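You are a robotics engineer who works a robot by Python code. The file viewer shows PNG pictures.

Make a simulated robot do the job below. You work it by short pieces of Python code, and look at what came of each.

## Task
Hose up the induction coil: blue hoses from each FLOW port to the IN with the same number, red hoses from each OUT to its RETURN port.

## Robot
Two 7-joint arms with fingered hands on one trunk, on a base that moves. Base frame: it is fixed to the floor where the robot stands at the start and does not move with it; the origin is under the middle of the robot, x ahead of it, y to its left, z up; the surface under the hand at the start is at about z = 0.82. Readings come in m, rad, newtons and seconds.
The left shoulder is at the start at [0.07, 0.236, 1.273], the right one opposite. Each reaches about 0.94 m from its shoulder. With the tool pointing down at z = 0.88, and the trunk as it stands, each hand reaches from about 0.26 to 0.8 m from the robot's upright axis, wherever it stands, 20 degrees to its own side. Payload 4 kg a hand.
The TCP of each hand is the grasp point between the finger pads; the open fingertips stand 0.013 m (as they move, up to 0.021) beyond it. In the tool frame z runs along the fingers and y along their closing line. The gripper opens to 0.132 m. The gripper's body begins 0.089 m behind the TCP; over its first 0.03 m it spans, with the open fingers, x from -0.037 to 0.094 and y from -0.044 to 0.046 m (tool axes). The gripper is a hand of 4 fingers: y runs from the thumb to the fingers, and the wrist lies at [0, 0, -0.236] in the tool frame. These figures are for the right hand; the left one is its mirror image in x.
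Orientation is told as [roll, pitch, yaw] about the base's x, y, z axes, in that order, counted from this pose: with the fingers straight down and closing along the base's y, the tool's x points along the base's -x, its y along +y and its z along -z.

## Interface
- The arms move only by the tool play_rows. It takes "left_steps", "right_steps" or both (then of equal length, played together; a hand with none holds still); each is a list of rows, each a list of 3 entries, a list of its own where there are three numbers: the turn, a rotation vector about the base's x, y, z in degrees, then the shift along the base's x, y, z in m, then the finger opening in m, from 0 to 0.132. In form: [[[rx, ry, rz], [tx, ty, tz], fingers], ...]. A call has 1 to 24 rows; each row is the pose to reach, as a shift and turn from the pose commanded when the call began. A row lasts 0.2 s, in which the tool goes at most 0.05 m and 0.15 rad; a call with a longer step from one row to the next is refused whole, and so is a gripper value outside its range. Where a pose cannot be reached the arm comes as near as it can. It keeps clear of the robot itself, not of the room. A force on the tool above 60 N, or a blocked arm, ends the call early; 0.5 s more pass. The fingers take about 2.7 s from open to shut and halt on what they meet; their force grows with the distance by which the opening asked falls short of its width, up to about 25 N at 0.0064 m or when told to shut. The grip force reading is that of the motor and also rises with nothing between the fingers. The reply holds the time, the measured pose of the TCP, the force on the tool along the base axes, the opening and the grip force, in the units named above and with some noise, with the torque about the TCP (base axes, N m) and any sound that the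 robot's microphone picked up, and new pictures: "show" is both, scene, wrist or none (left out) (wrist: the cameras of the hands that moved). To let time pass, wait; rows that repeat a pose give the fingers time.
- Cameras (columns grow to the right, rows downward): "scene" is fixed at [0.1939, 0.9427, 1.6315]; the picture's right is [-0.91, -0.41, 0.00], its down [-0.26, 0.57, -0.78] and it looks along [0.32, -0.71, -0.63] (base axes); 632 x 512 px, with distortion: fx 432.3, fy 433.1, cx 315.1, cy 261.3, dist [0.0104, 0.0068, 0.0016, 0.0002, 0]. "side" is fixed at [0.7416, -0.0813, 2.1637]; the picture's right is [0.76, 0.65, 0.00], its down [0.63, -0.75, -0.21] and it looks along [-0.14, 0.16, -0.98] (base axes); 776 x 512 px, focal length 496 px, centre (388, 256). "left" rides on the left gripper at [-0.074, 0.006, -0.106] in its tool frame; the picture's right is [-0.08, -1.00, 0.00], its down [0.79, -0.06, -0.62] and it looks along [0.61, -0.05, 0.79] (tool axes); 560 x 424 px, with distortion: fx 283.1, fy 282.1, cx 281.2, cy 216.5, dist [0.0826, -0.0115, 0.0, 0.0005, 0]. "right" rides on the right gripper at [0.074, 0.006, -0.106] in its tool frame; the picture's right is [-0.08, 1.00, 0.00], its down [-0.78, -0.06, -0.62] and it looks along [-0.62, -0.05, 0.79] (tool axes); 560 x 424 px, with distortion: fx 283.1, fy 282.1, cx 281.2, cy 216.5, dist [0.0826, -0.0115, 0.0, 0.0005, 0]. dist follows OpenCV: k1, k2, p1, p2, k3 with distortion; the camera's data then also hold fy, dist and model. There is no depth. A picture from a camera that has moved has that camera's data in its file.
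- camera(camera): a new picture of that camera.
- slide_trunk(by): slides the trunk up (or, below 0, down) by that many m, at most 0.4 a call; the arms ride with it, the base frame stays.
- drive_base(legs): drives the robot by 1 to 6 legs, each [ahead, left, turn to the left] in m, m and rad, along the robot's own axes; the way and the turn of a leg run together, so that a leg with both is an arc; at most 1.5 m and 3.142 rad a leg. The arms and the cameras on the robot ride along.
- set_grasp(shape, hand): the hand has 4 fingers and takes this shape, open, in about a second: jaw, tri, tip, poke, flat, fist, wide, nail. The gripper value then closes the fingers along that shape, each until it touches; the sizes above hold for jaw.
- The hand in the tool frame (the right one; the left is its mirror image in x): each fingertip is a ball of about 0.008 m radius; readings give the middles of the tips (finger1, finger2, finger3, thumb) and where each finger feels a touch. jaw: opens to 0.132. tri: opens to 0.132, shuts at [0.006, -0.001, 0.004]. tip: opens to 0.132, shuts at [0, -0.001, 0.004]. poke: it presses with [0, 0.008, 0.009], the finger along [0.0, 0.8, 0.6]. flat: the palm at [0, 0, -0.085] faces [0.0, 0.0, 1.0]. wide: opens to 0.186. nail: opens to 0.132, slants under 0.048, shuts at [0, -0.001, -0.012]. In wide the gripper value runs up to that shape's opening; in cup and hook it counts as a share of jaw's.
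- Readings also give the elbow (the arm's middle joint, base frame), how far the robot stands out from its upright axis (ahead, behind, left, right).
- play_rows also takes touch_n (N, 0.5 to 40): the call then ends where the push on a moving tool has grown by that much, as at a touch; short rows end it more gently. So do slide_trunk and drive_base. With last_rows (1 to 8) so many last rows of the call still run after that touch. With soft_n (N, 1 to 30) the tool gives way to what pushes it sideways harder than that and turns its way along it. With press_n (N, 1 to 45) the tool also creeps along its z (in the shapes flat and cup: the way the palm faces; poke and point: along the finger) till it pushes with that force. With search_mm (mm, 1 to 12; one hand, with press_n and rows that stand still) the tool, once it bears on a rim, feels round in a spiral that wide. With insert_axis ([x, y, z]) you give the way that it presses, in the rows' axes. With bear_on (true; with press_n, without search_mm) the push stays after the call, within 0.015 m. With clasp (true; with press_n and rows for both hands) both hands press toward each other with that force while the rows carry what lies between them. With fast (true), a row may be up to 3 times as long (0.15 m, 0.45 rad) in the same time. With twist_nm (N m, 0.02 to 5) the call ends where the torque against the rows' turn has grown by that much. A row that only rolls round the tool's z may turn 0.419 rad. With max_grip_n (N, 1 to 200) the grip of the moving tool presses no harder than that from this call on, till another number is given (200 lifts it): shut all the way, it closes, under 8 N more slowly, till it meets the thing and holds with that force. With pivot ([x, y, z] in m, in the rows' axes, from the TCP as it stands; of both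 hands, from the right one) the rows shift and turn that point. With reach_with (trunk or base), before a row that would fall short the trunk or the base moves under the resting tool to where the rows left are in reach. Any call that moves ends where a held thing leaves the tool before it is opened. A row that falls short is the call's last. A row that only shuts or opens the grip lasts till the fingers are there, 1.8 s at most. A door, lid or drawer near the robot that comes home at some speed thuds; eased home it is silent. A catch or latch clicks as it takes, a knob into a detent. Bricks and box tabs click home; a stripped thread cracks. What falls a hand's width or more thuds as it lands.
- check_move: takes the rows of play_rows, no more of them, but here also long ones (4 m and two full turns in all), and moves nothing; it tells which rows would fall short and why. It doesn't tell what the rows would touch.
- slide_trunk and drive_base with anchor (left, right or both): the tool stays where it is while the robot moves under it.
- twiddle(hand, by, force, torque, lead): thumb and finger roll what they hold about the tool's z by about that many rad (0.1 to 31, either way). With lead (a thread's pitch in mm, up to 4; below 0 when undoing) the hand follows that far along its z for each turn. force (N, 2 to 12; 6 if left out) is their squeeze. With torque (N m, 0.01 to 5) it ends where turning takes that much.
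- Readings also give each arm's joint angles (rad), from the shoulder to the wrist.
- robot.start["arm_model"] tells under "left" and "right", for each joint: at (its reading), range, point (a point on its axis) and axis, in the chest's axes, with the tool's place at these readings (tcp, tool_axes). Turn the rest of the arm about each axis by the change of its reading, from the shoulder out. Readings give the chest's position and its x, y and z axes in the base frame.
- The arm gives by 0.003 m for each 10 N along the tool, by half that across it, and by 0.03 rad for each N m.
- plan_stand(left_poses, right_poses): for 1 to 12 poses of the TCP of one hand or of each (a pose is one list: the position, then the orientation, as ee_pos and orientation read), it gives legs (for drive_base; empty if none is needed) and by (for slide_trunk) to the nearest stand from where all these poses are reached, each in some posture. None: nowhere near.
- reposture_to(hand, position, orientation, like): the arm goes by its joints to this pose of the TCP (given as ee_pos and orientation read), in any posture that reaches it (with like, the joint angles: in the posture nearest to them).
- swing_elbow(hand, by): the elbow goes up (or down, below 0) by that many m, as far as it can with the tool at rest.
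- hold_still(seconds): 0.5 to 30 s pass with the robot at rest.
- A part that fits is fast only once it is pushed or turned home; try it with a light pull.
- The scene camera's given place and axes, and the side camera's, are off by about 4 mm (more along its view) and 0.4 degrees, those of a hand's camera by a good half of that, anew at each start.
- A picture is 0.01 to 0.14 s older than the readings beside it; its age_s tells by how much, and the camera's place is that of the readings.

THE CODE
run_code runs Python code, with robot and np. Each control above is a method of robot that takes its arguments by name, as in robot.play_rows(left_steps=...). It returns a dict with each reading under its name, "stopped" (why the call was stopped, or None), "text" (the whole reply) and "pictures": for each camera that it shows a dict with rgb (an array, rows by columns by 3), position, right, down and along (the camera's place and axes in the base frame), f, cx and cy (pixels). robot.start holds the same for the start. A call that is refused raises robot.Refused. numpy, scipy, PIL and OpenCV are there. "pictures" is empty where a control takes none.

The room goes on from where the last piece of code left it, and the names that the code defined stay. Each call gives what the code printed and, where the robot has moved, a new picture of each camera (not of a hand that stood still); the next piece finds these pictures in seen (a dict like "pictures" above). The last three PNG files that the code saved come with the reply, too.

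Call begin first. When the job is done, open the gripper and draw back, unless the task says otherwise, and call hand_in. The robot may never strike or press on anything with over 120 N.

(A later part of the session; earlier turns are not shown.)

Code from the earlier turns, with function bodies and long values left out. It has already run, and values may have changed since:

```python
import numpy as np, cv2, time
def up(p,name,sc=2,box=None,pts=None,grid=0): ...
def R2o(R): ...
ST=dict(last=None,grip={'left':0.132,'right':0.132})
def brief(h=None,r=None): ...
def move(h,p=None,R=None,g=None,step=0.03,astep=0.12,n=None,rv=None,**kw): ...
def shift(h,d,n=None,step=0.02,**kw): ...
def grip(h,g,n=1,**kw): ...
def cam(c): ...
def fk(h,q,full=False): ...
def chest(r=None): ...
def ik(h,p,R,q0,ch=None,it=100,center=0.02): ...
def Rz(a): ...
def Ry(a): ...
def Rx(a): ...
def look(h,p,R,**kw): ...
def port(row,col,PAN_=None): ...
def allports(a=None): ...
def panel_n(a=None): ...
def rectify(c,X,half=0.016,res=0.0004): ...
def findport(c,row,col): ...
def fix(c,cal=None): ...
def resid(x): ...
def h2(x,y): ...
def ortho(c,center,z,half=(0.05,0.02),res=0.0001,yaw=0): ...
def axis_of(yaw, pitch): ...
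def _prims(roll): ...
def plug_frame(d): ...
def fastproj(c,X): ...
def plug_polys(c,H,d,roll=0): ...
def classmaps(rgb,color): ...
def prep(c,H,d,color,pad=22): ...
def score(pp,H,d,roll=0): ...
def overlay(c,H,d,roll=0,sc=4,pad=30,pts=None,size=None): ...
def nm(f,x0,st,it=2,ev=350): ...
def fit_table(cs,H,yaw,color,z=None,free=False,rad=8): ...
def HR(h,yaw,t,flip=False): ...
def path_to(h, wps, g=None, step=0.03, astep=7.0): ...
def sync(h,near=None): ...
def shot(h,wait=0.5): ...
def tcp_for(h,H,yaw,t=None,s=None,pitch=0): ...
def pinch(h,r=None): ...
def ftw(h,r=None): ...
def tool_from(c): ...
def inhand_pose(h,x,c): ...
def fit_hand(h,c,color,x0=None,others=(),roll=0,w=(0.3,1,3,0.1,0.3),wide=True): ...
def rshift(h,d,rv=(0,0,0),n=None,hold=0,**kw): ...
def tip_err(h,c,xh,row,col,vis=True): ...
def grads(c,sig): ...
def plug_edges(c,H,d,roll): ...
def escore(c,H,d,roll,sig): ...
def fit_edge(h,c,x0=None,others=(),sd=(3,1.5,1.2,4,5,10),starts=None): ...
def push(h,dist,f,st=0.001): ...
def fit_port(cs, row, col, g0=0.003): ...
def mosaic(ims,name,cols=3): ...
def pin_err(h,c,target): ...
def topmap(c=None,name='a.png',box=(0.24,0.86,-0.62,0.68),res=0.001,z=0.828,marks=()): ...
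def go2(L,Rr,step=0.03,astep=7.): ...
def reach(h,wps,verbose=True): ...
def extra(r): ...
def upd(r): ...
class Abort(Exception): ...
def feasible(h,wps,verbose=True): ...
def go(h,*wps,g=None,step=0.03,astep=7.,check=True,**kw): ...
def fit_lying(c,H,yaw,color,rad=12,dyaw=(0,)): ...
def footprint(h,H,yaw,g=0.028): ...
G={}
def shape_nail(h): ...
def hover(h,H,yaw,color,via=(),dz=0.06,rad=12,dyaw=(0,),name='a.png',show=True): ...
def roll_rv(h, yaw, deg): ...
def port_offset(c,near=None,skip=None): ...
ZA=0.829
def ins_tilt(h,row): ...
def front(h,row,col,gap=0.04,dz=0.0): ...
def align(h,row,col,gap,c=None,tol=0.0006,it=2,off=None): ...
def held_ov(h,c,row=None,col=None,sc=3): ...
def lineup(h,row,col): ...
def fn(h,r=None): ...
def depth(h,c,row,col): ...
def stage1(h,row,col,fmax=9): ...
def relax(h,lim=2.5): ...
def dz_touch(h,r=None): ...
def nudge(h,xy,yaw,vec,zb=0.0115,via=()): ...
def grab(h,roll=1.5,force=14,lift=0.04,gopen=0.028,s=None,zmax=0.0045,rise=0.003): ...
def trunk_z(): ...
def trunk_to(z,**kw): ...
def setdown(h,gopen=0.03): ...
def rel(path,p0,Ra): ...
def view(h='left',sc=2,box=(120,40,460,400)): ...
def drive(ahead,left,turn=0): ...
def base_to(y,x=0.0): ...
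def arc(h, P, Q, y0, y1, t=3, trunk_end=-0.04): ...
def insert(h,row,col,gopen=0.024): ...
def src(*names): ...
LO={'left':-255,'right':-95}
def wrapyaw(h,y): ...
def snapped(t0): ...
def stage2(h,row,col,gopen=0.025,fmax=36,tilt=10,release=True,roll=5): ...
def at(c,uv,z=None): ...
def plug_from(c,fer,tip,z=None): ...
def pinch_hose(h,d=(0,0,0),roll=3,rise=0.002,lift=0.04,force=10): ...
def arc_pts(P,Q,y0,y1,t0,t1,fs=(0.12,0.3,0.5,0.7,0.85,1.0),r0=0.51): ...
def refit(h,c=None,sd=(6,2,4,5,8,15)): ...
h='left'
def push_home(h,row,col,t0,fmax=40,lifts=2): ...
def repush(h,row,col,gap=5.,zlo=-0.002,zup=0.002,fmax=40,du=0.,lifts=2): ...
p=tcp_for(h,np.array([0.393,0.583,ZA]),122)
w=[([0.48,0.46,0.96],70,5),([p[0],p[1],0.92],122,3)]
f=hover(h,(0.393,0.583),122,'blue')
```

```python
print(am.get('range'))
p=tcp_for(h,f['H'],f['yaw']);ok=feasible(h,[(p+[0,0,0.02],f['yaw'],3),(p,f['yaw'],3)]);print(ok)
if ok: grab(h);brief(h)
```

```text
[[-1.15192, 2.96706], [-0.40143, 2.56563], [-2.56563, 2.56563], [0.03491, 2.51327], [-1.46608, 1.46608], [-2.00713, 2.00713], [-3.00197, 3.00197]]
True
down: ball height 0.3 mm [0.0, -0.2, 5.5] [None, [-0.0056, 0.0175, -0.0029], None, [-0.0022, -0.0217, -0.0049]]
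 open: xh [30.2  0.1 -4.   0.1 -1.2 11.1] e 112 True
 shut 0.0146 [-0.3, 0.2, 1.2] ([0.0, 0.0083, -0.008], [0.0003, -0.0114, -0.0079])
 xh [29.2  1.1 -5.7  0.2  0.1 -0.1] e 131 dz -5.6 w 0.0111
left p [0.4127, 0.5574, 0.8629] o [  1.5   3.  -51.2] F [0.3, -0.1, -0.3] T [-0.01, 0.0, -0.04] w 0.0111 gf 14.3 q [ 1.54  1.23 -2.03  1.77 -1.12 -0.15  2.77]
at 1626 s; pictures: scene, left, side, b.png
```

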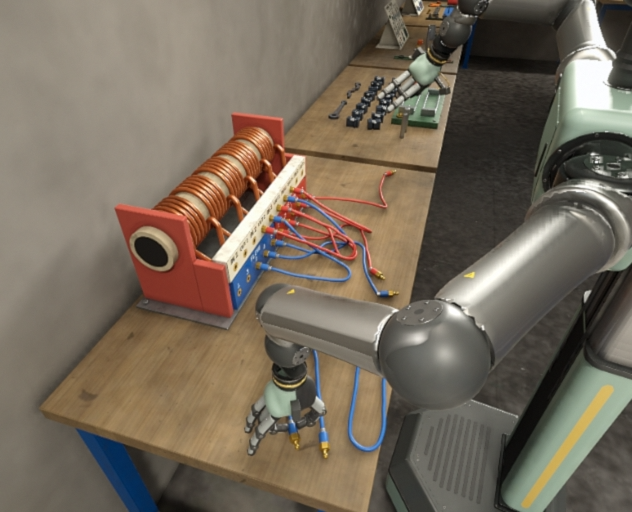

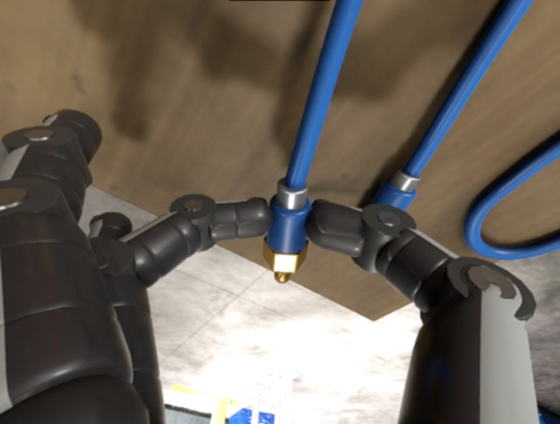

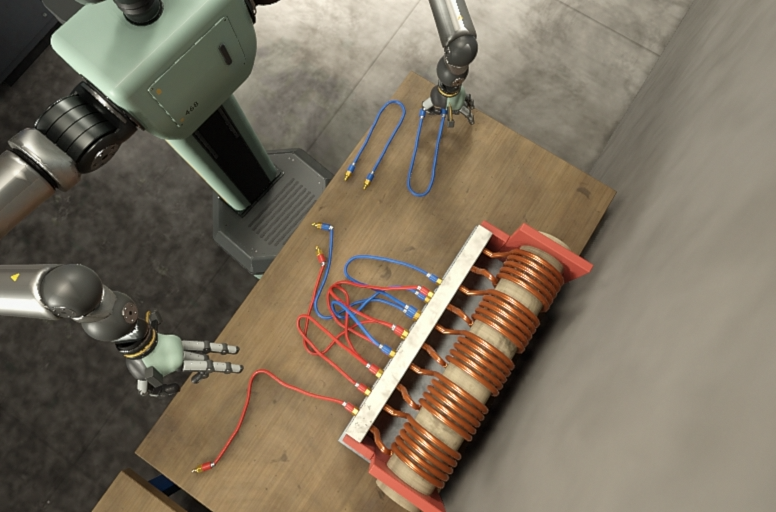

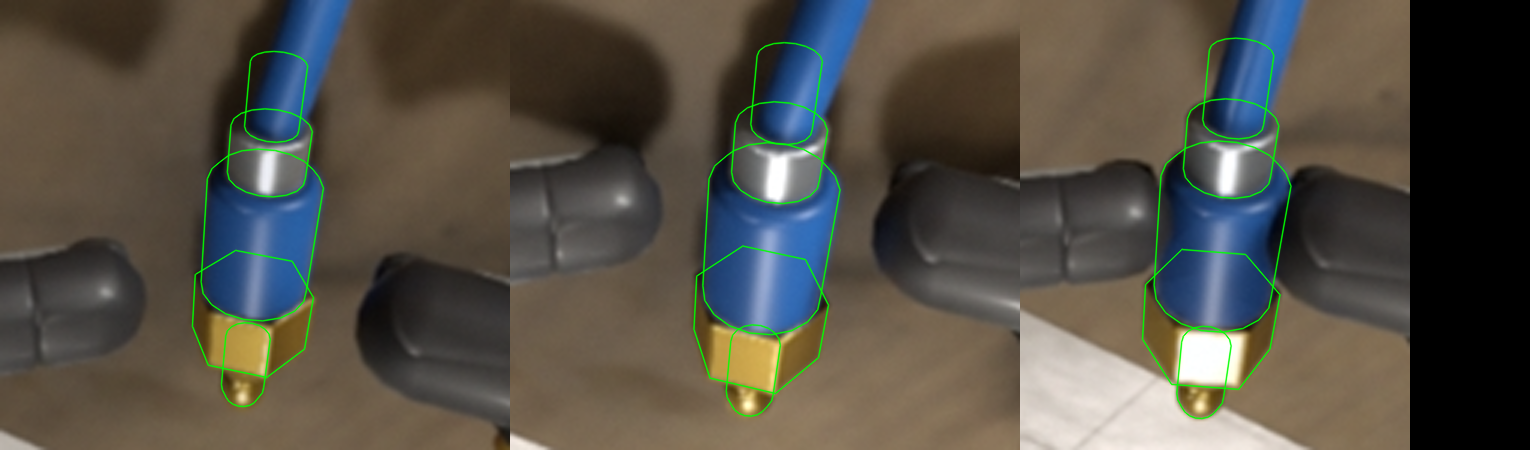

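```python
LO['left']=-255
go(h,([0.46,0.55,0.93],110,5),([0.54,0.52,1.05],70,12),([0.57,0.50,1.16],35,20),step=0.015,astep=5)
trunk_to(0.18);sync(h);sync('right')
go(h,([0.56,0.52,1.40],30,25),([0.525,0.575,1.40],30,28),step=0.012,astep=4)
upd(robot.hold_still(seconds=3));refit(h)
w=arc_pts((0.50,0.56),(0.56,0.22,0.97),25,7,25,3)
go(h,([0.525,0.575,1.35],28,27),*w[:4],step=0.015,astep=4)
trunk_to(-0.04,anchor='left');sync('right');sync(h)
go(h,*w[4:],step=0.015,astep=4);refit(h);brief(h)
topmap(None,'a.png',box=(0.24,0.8,-0.1,0.72),res=0.0007);
```

```text
xh [29.2  1.4 -6.2  0.1  0.9 -2.2] e 103 dz -6.1 w 0.0101
 xh [29.5  1.4 -6.3 -0.2  1.4 -3.2] e 100 dz -6.2 w 0.0095
left p [0.5599, 0.2209, 0.9704] o [  -0.3    3.  -173.3] F [0.4, 0.0, -0.5] T [0.0, 0.0, -0.01] w 0.0095 gf 13.6 q [ 2.05  0.33 -2.16  1.62 -1.12  0.38  1.38]
at 1658 s; pictures: scene, right, left, side, a.png
```

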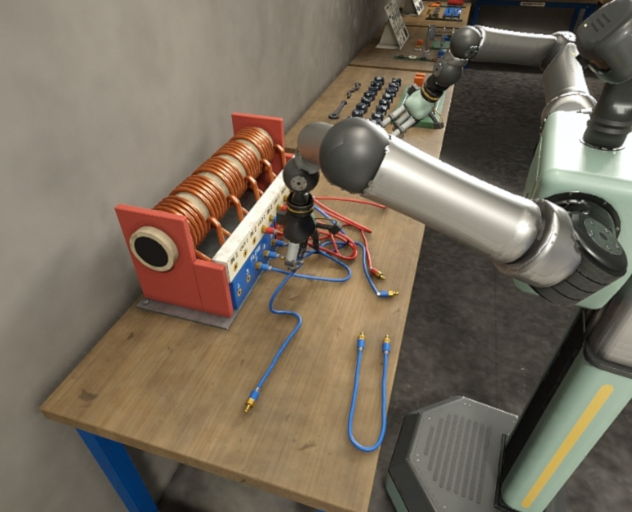

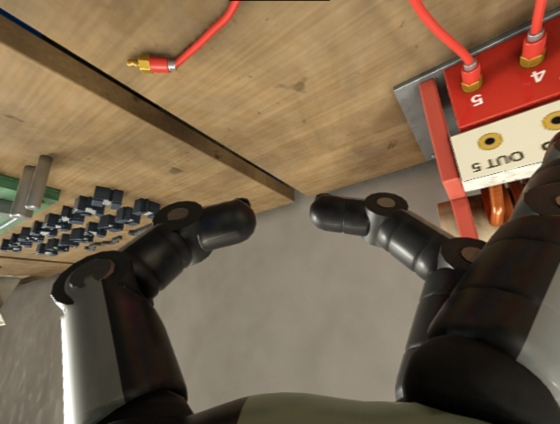

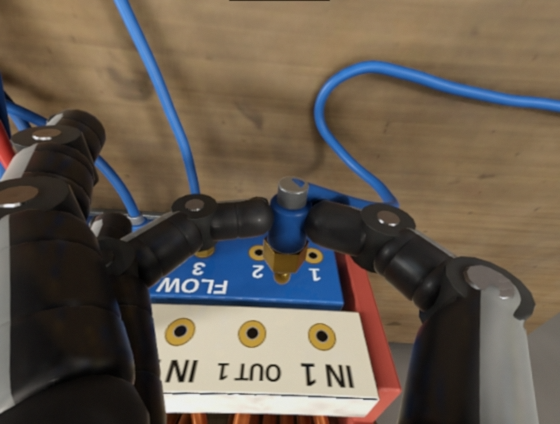

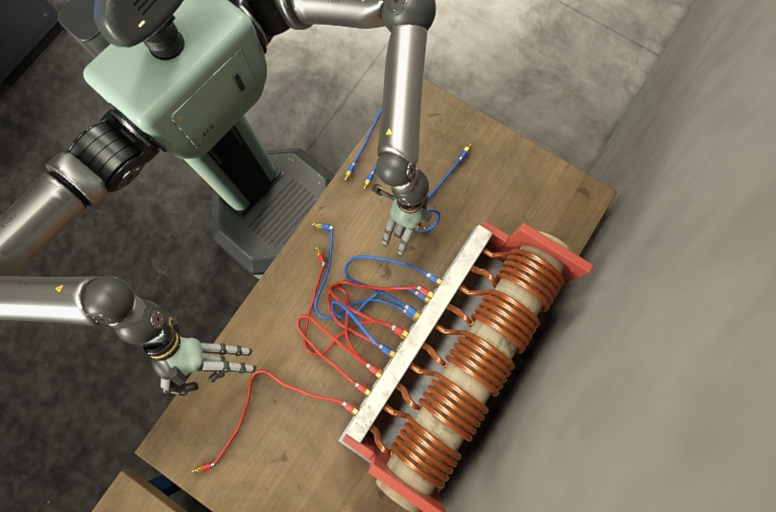

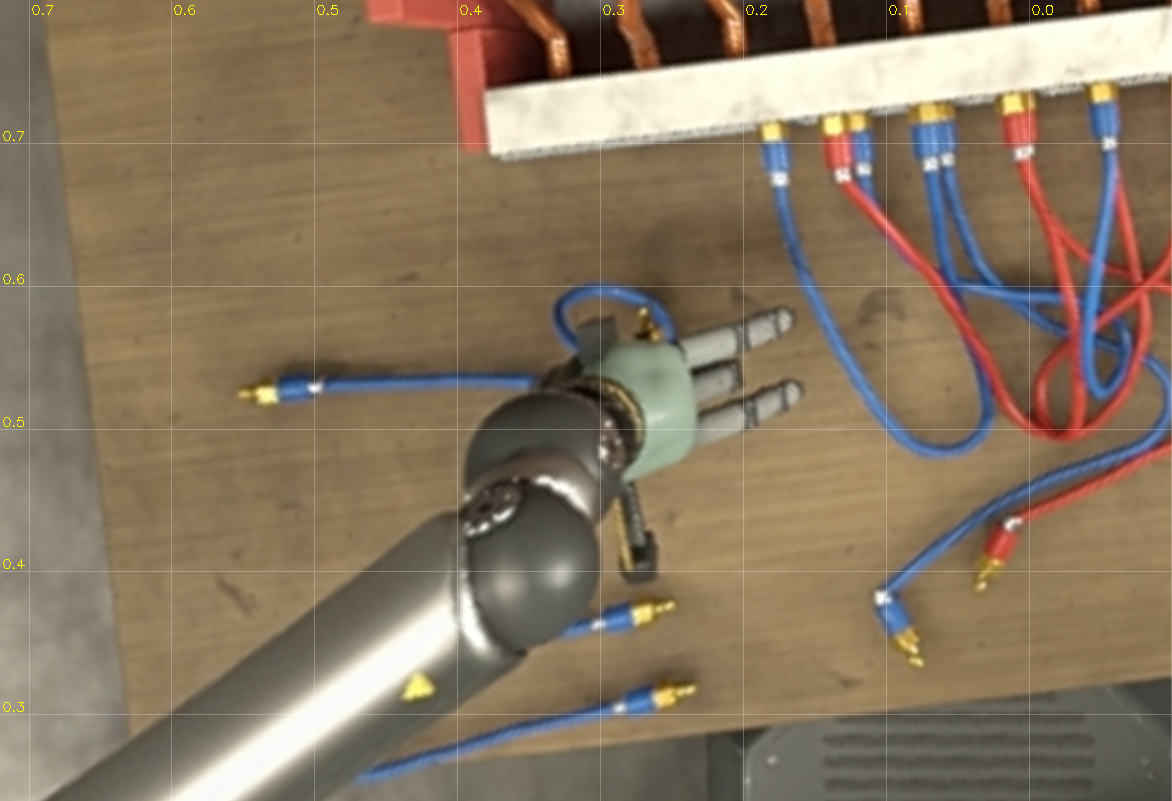

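```python
base_to(0.0,0.0)
go(h,([0.63,0.14,1.04],7,3),([0.65,0.17,1.03],7,3),([0.63,0.245,0.97],7,3),([0.625,0.245,0.92],7,3),step=0.012)
c=shot(h);refit(h,c);brief(h)
topmap(None,'a.png',box=(0.24,0.8,-0.1,0.72),res=0.0007);
```

```text
base [-0.0027, 0.002, -0.004]
 xh [29.4  1.4 -6.6 -0.2  0.9  0.4] e 107 dz -6.5 w 0.0095
left p [0.6231, 0.2467, 0.9205] o [  -0.2    3.  -173.1] F [-0.5, 0.2, -0.8] T [0.01, 0.0, -0.03] w 0.0095 gf 14.1 q [ 1.93  0.52 -2.22  1.44 -1.12  0.32  1.03]
at 1667 s; pictures: scene, right, left, side, a.png
```

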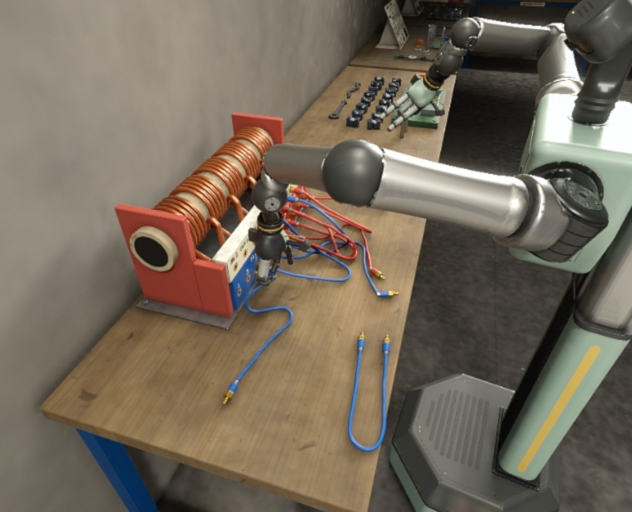

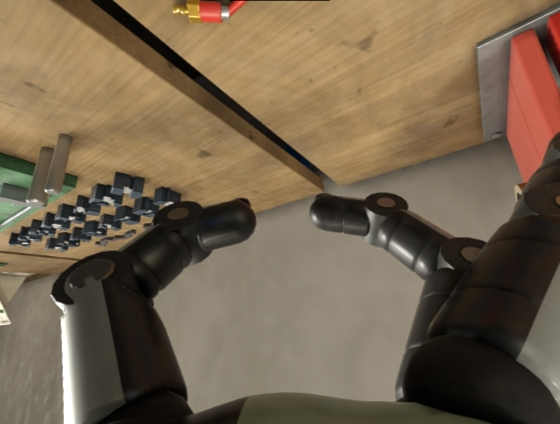

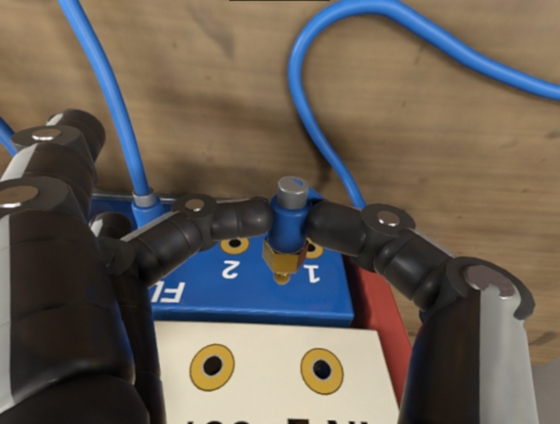

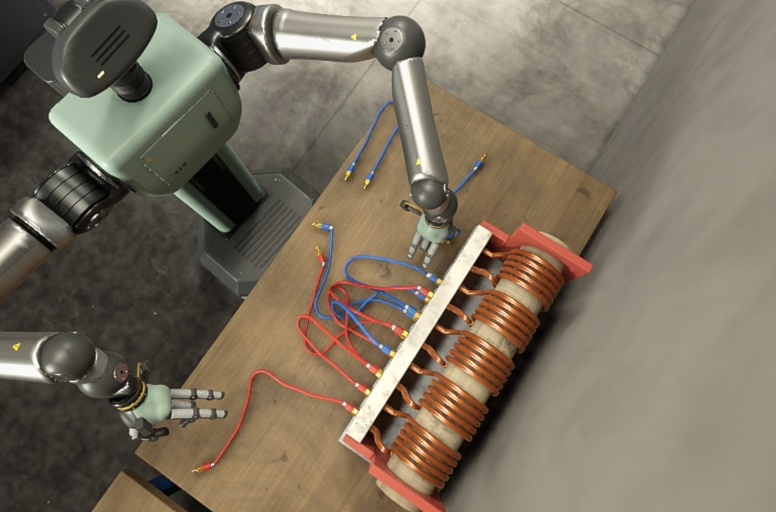

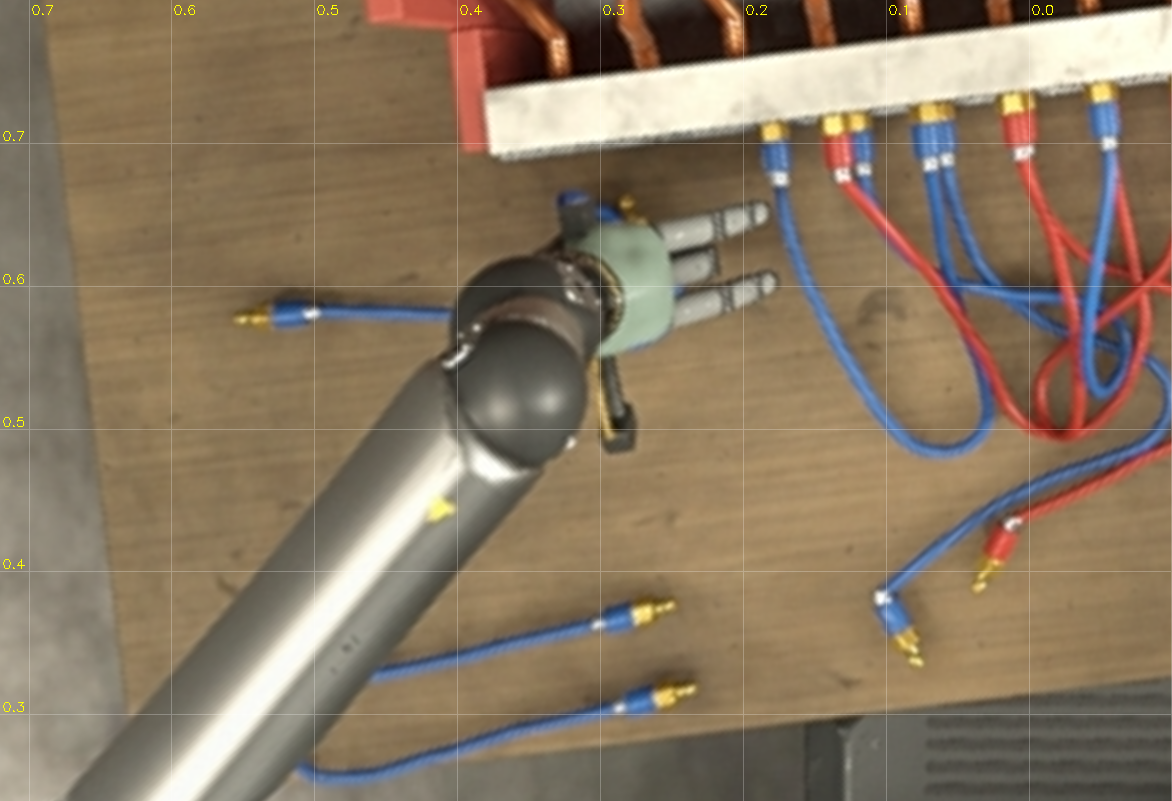

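```python
go(h,([0.58,0.32,1.06],10,15),step=0.015)
trunk_to(0.18);base_to(0.10,-0.02)
go(h,([0.54,0.52,1.40],30,28),([0.41,0.61,1.40],48,35),step=0.012,astep=4)
upd(robot.hold_still(seconds=3));refit(h)
w=arc_pts((0.385,0.585),(0.625,0.245,0.99),45,0,33,3,fs=(0.1,0.22,0.36,0.5,0.65,0.82,1.0),r0=0.52)
for q in w: print(np.round(q[0],3),round(q[1]),round(q[2]))
go(h,([0.41,0.61,1.35],48,35),*w[:5],step=0.015,astep=4);brief(h)
```

```text
base [-0.017, 0.0994, -0.003]
SHORT left ['row 5, 6 (row 5: joint 1, 3, 5 at its end (1 is at the shoulder); short by 0.037 m and 0.07 rad; another posture of the arm reaches the last pose; with reach_with the robot looks for a place from which the rows are in reach)']
Traceback (most recent call last):
  File "code140", line 3, in <module>
    go(h,([0.54,0.52,1.40],30,28),([0.41,0.61,1.40],48,35),step=0.012,astep=4)
    ~~^^^^^^^^^^^^^^^^^^^^^^^^^^^^^^^^^^^^^^^^^^^^^^^^^^^^^^^^^^^^^^^^^^^^^^^^
Abort: path
at 1675 s; pictures: scene, right, left, side
```

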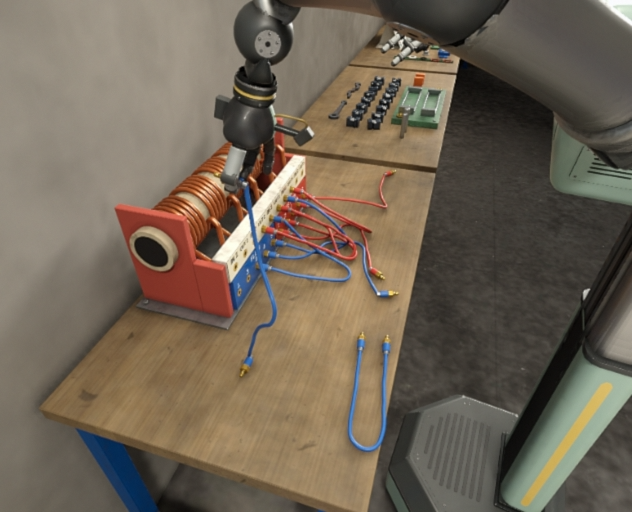

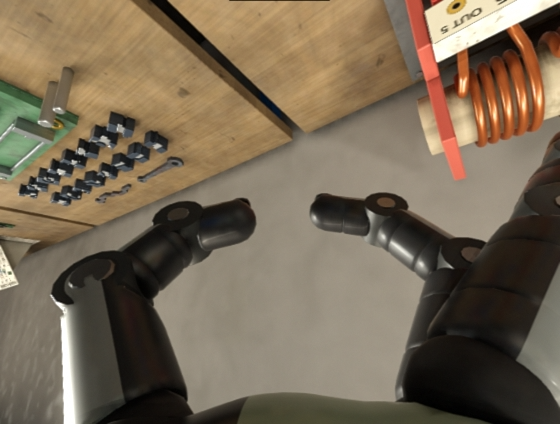

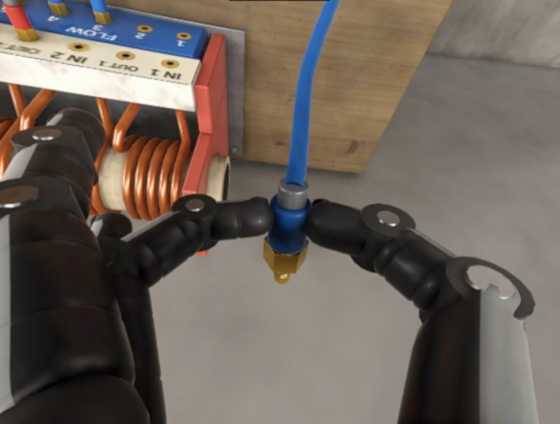

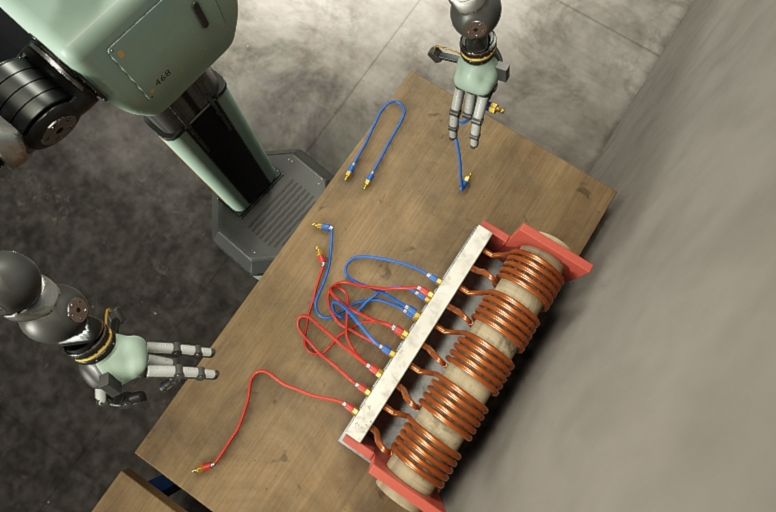

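```python
sync(h);sync('right')
for t in (45,52,60):
    w0=[([0.54,0.52,1.39],30,32),([0.42,0.61,1.39],48,t)]
    w=arc_pts((0.385,0.585),(0.625,0.245,0.99),45,0,t-3,3,fs=(0.1,0.22,0.36,0.5,0.65,0.82,1.0),r0=0.52)
    if feasible(h,w0+[([0.42,0.61,1.35],48,t)]+w[:5]): break
print(t)
go(h,*w0,step=0.012,astep=4)
upd(robot.hold_still(seconds=3));refit(h)
go(h,([0.42,0.61,1.35],48,t),*w[:5],step=0.015,astep=4);brief(h)
for q in w: print(np.round(q[0],3),round(q[1]),round(q[2]))
```

```text
SHORT left ['row 5, 6, 7, 8, 9 (row 5: joint 1, 3, 5 at its end (1 is at the shoulder); short by 0.032 m and 0.087 rad; another posture of the arm reaches the last pose; with reach_with the robot looks for a place from which the rows are in reach)']
SHORT left ['row 5, 6, 7, 8, 9 (row 5: joint 3, 5 at its end (1 is at the shoulder); short by 0.034 m and 0.087 rad; another posture of the arm reaches the last pose; with reach_with the robot looks for a place from which the rows are in reach)']
SHORT left ['row 5, 6, 7, 8, 9, 10 (row 5: joint 3, 5 at its end (1 is at the shoulder); short by 0.036 m and 0.14 rad; another posture of the arm reaches the last pose; with reach_with the robot looks for a place from which the rows are in reach)']
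60
SHORT left ['row 5, 6 (row 5: joint 3, 5 at its end (1 is at the shoulder); short by 0.036 m and 0.14 rad; the last pose is in reach with the trunk moved by -0.05 m; with reach_with the robot looks for a place from which the rows are in reach)']
Traceback (most recent call last):
  File "code141", line 7, in <module>
    go(h,*w0,step=0.012,astep=4)
    ~~^^^^^^^^^^^^^^^^^^^^^^^^^^
Abort: path
at 1677 s; pictures: scene, right, left, side
```

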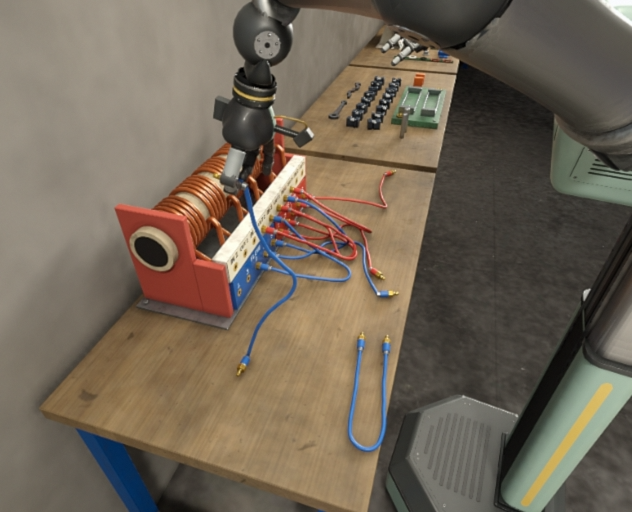

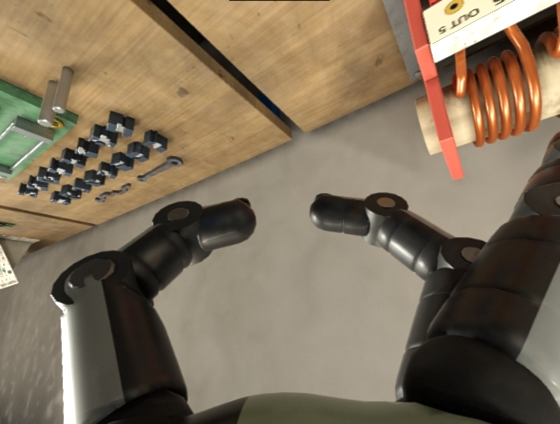

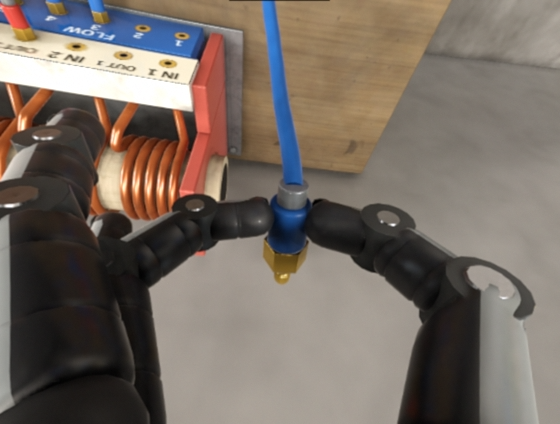

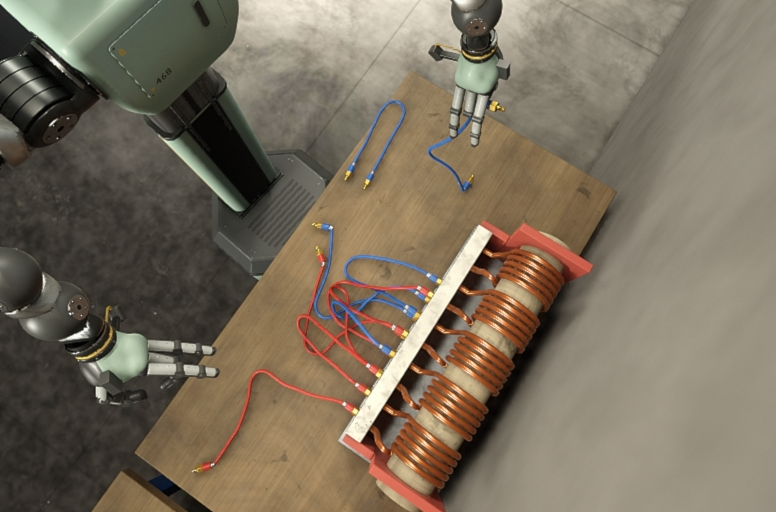

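```python
go(h,([0.54,0.46,1.40],15,27),step=0.012,astep=4)
base_to(0.24,-0.15);brief(h)
upd(robot.hold_still(seconds=3));refit(h)
w=arc_pts((0.385,0.585),(0.625,0.245,0.99),15,0,27,3,fs=(0.1,0.22,0.36,0.5,0.65,0.82,1.0),r0=0.52)
for q in w: print(np.round(q[0],3),round(q[1]),round(q[2]))
go(h,([0.41,0.60,1.35],15,27),*w[:3],step=0.015,astep=4);brief(h)
```

```text
base [-0.1512, 0.2399, 0.001]
left p [0.4063, 0.5958, 1.3994] o [  -0.2   27.1 -165.1] F [0.2, -0.8, -0.2] T [0.01, 0.0, 0.02] w 0.0092 gf 14.1 q [ 2.6   0.94 -2.18  1.94 -1.43  0.18  1.14]
 xh [29.7  1.4 -6.5 -0.2  1.6  0.3] e 96 dz -6.5 w 0.0092
[0.42  0.535 1.336] 14 25
[0.462 0.476 1.319] 12 22
[0.507 0.413 1.285] 10 18
[0.547 0.356 1.237] 8 15
[0.582 0.306 1.172] 5 11
[0.61  0.266 1.087] 3 7
[0.625 0.245 0.99 ] 0 3
left p [0.507, 0.4106, 1.2855] o [   0.1   18.3 -170.4] F [-0.4, 0.4, -0.5] T [0.03, 0.0, 0.02] w 0.0092 gf 13.9 q [ 2.18  0.42 -2.13  1.55 -1.18  0.25  1.27]
at 1695 s; pictures: scene, right, left, side
```

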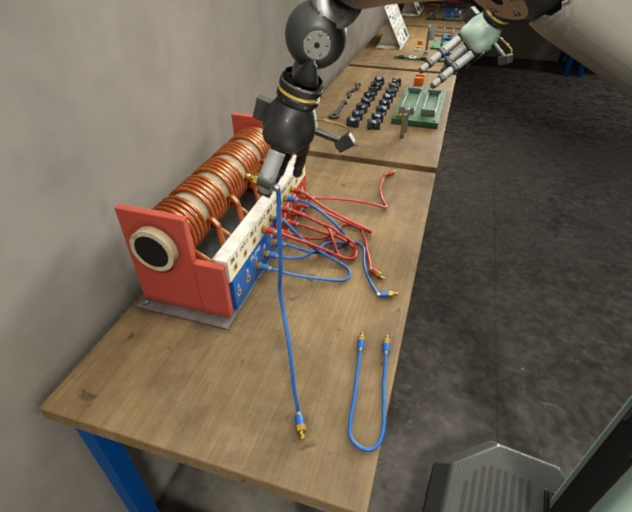

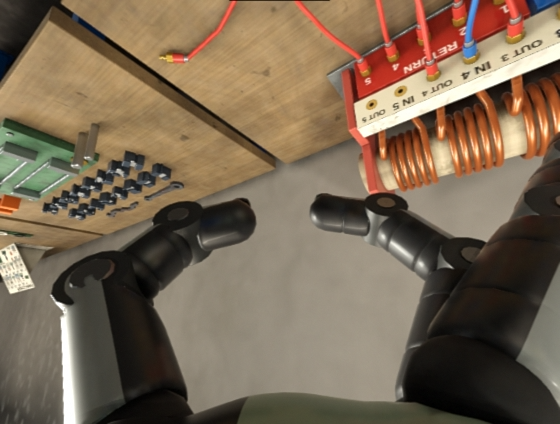

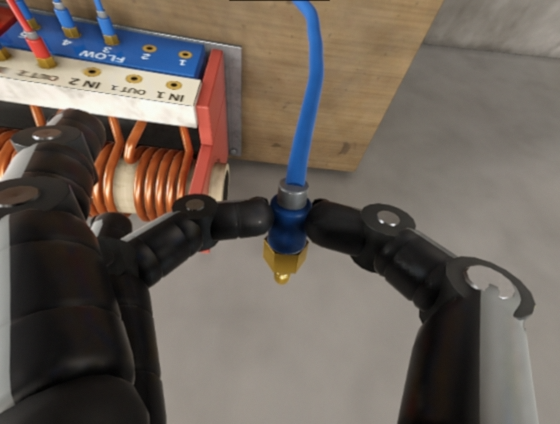

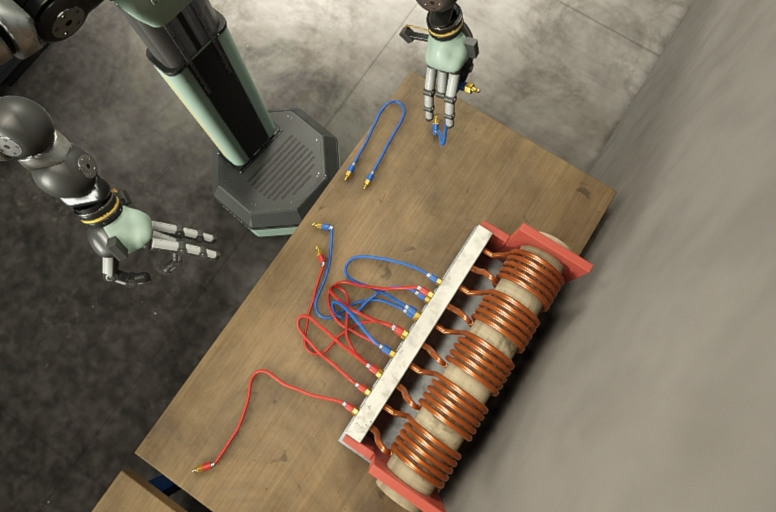

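```python
b=ST['last']['robot x, y, heading']
r=upd(robot.drive_base(legs=[[0.0-b[0],0.02-b[1],0]],anchor='left'));extra(r);print(r['robot x, y, heading'],r['stopped']);sync(h);sync('right');brief(h)
go(h,*w[3:5],step=0.015,astep=4)
trunk_to(-0.03,anchor='left');sync('right');sync(h)
go(h,*w[5:],([0.63,0.245,0.92],5,3),step=0.012,astep=4);c=shot(h);refit(h,c);brief(h)
topmap(None,'a.png',box=(0.24,0.8,-0.1,0.72),res=0.0007);
```

```text
[-0.0009, 0.0153, 0.0] None
left p [0.5038, 0.4104, 1.2864] o [   0.2   18.4 -170.5] F [-0.4, 0.0, -0.2] T [-0.01, -0.03, 0.0] w 0.0092 gf 14.0 q [ 2.51  1.18 -2.26  2.06 -1.4   0.11  0.98]
 xh [30.3  1.4 -6.6 -0.   2.1 -3.6] e 106 dz -6.5 w 0.0092
left p [0.6311, 0.2455, 0.9197] o [   0.4    2.9 -174.9] F [-0.2, 0.6, 0.1] T [-0.02, -0.01, -0.03] w 0.0092 gf 14.7 q [ 1.89  0.48 -2.18  1.39 -1.13  0.32  1.  ]
at 1714 s; pictures: scene, right, left, side, a.png
```

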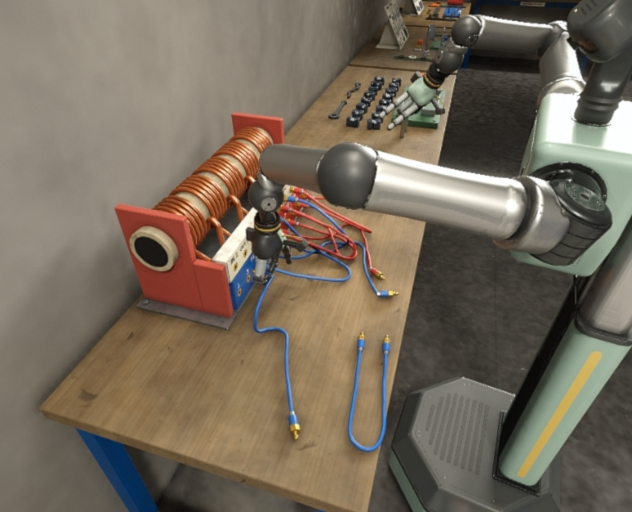

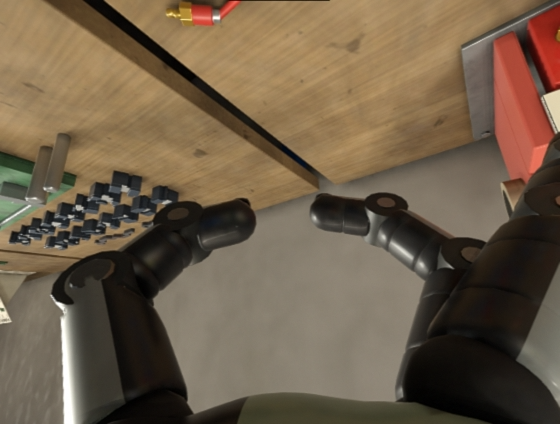

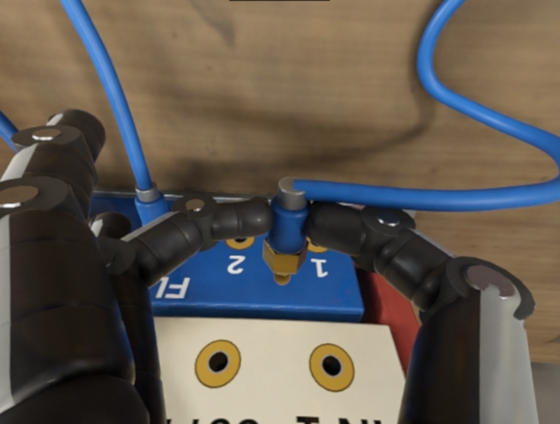

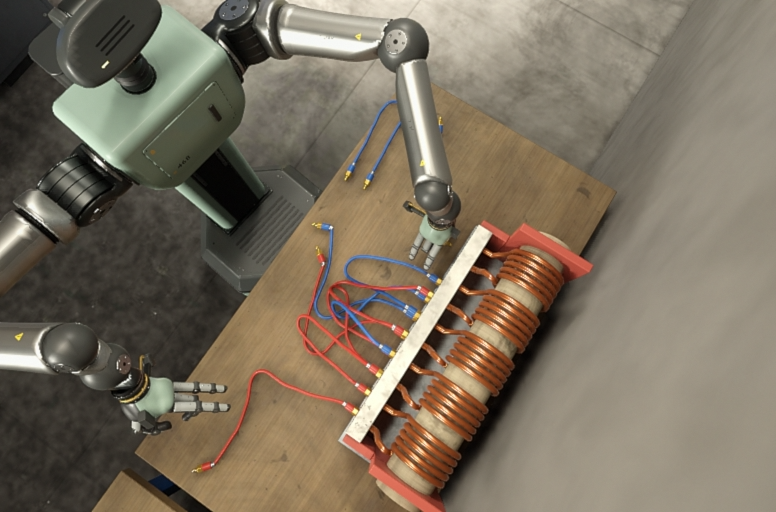

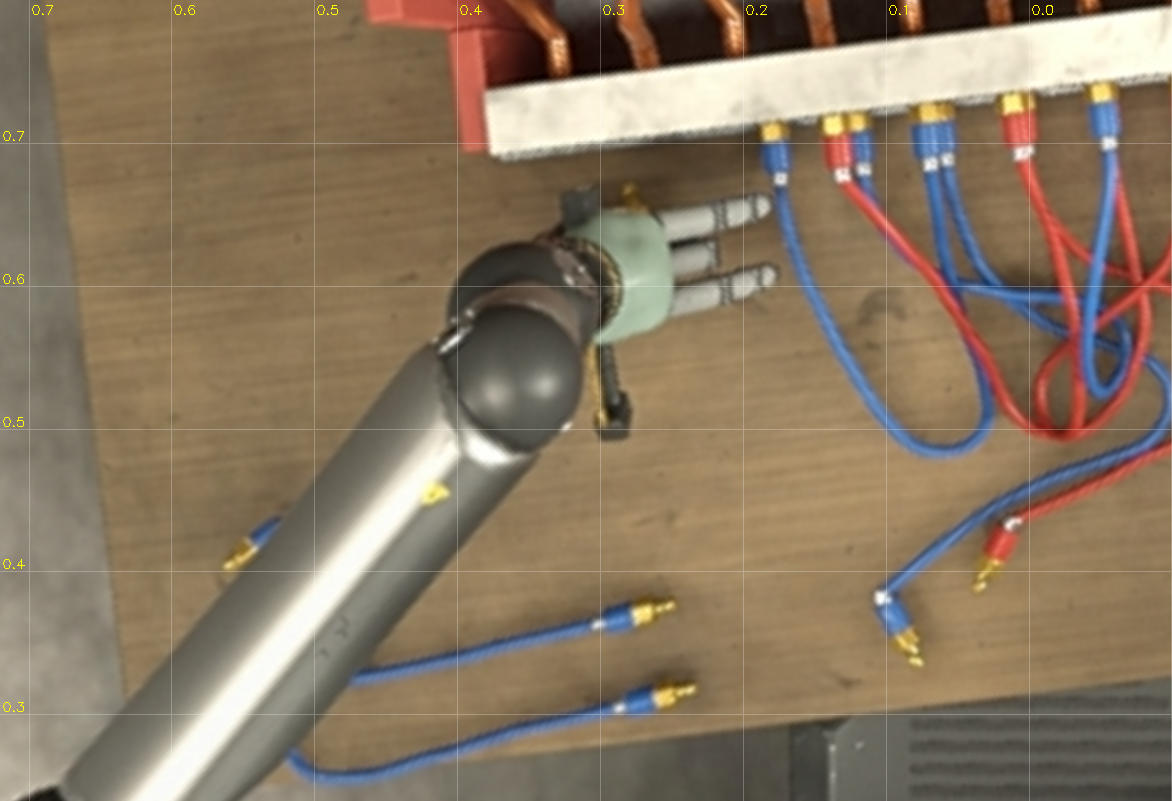

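```python
go(h,([0.57,0.26,0.90],7,3),([0.56,0.26,0.865],20,3),([0.555,0.25,0.86],85,3),step=0.01,astep=4)
c=shot(h);refit(h,c);brief(h);up(c,'b.png',1.5)
go(h,([0.58,0.235,0.865],45,3),([0.62,0.235,0.89],7,3),step=0.01,astep=4);refit(h)
topmap(None,'a.png',box=(0.24,0.8,-0.1,0.72),res=0.0007);
```

```text
xh [29.9  1.5 -6.5 -0.2  1.4  0.5] e 86 dz -6.5 w 0.0092
left p [0.5537, 0.2493, 0.8593] o [ -0.3   3.2 -95.1] F [-0.5, 0.8, -0.3] T [-0.01, -0.03, -0.04] w 0.0092 gf 14.4 q [ 1.71  0.61 -2.    1.6  -1.26  0.07  2.47]
 xh [29.9  1.5 -6.4 -0.3  2.1 -2.6] e 101 dz -6.4 w 0.0092
at 1727 s; pictures: scene, left, side, b.png, a.png
```

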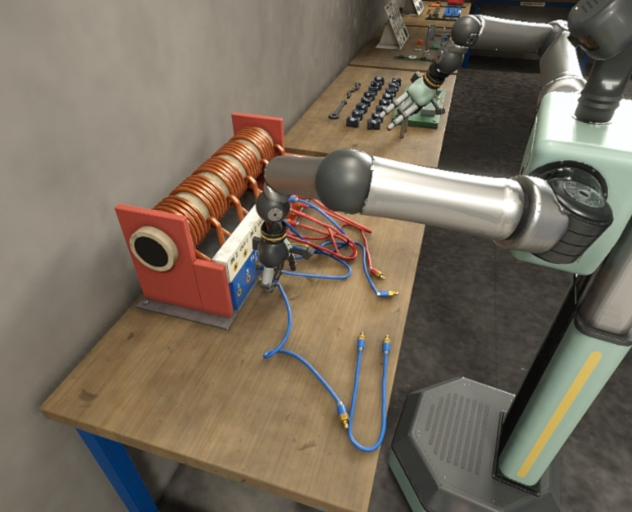

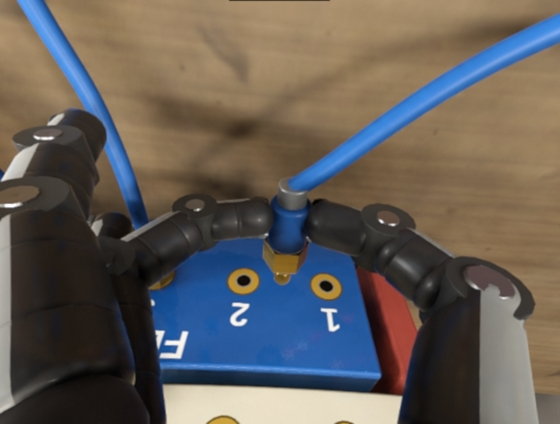

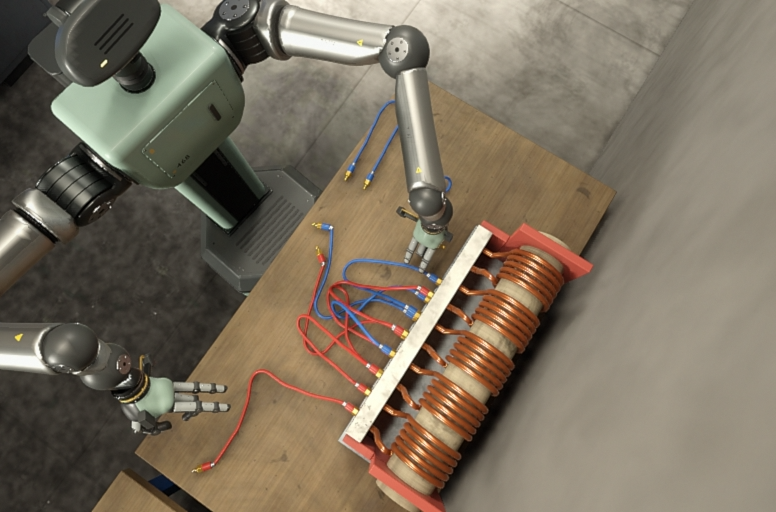

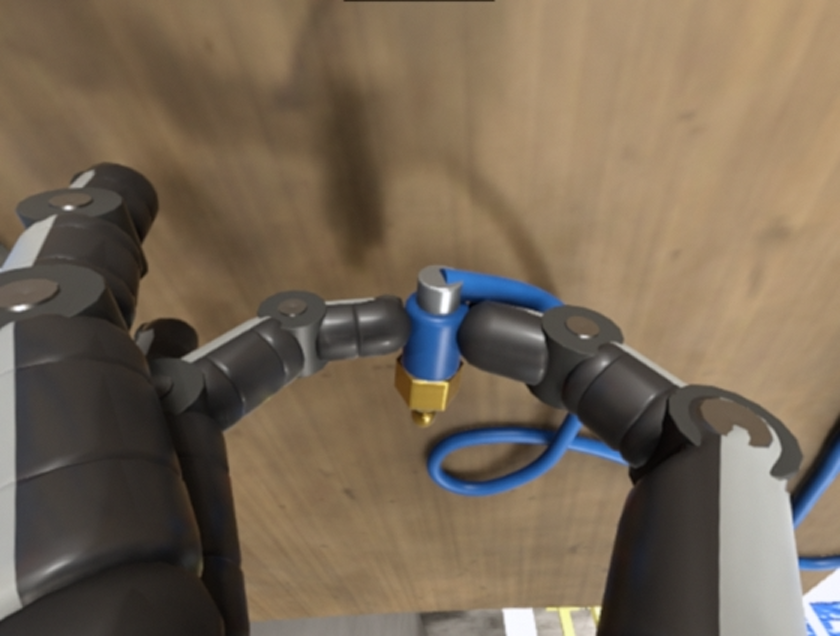

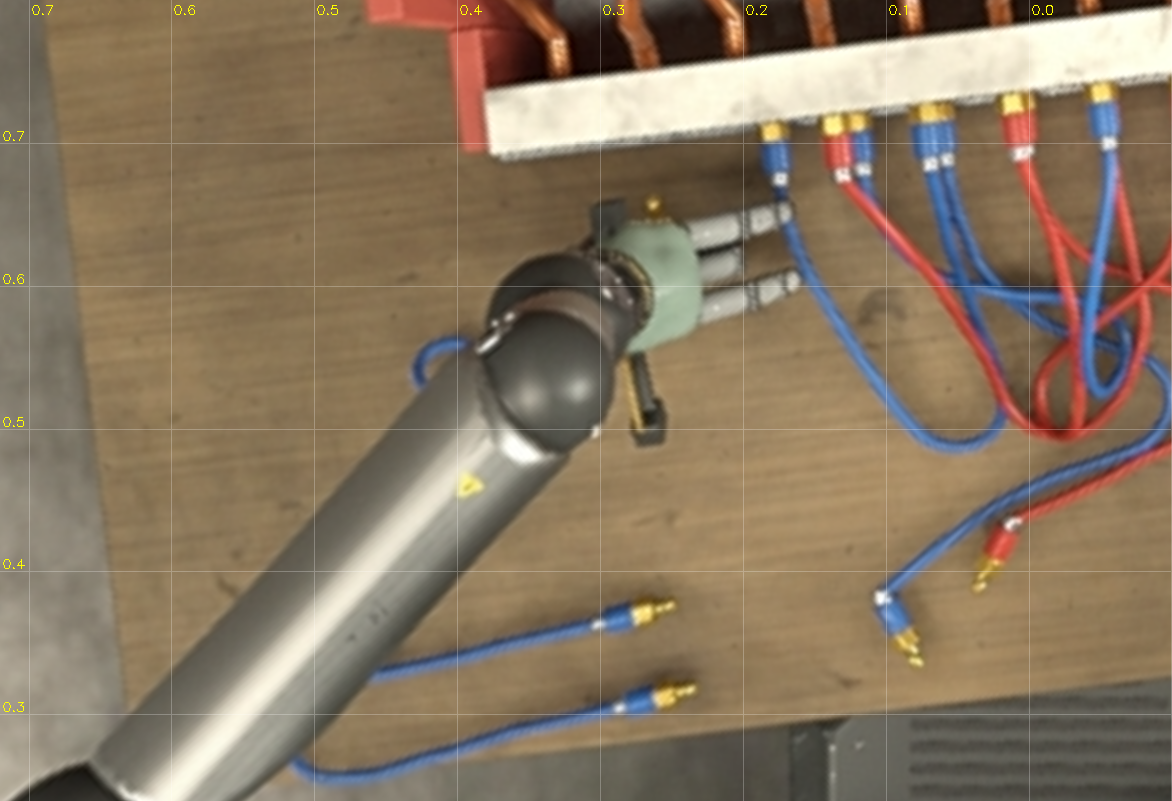

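```python
go(h,front(h,0,1,0.03,0.015),step=0.01);lineup(h,0,1);stage1(h,0,1);mosaic(G[h]['ims'],'b.png',4)
up(cam('scene'),'a.png',4,(200,240,440,480));
```

```text
xh [29.9  1.5 -6.4 -0.2  0.1  2.2] e 87 dz -6.3 w 0.0092
 aligned 0.016 [ 1.2  0.5 -0.5] ang 0.2 off [ 0.1 -0.7  0.4] 1
 xh [30.   1.4 -6.6 -0.1  0.   2. ] e 87 dz -6.6 w 0.0091
 aligned 0.004 [-1.2 -0.  -0. ] ang 0.3 off [ 0.  -0.3  0.1] 1
 stage1 [(3.2, -0.1), (5.2, 1.0), (6.4, 4.4), (8.8, 5.9), (11.8, 4.2)] [11.8  0.7 -0.4] [-3.6, 0.5, -1.6]
at 1739 s; pictures: scene, left, side, b.png, a.png
```

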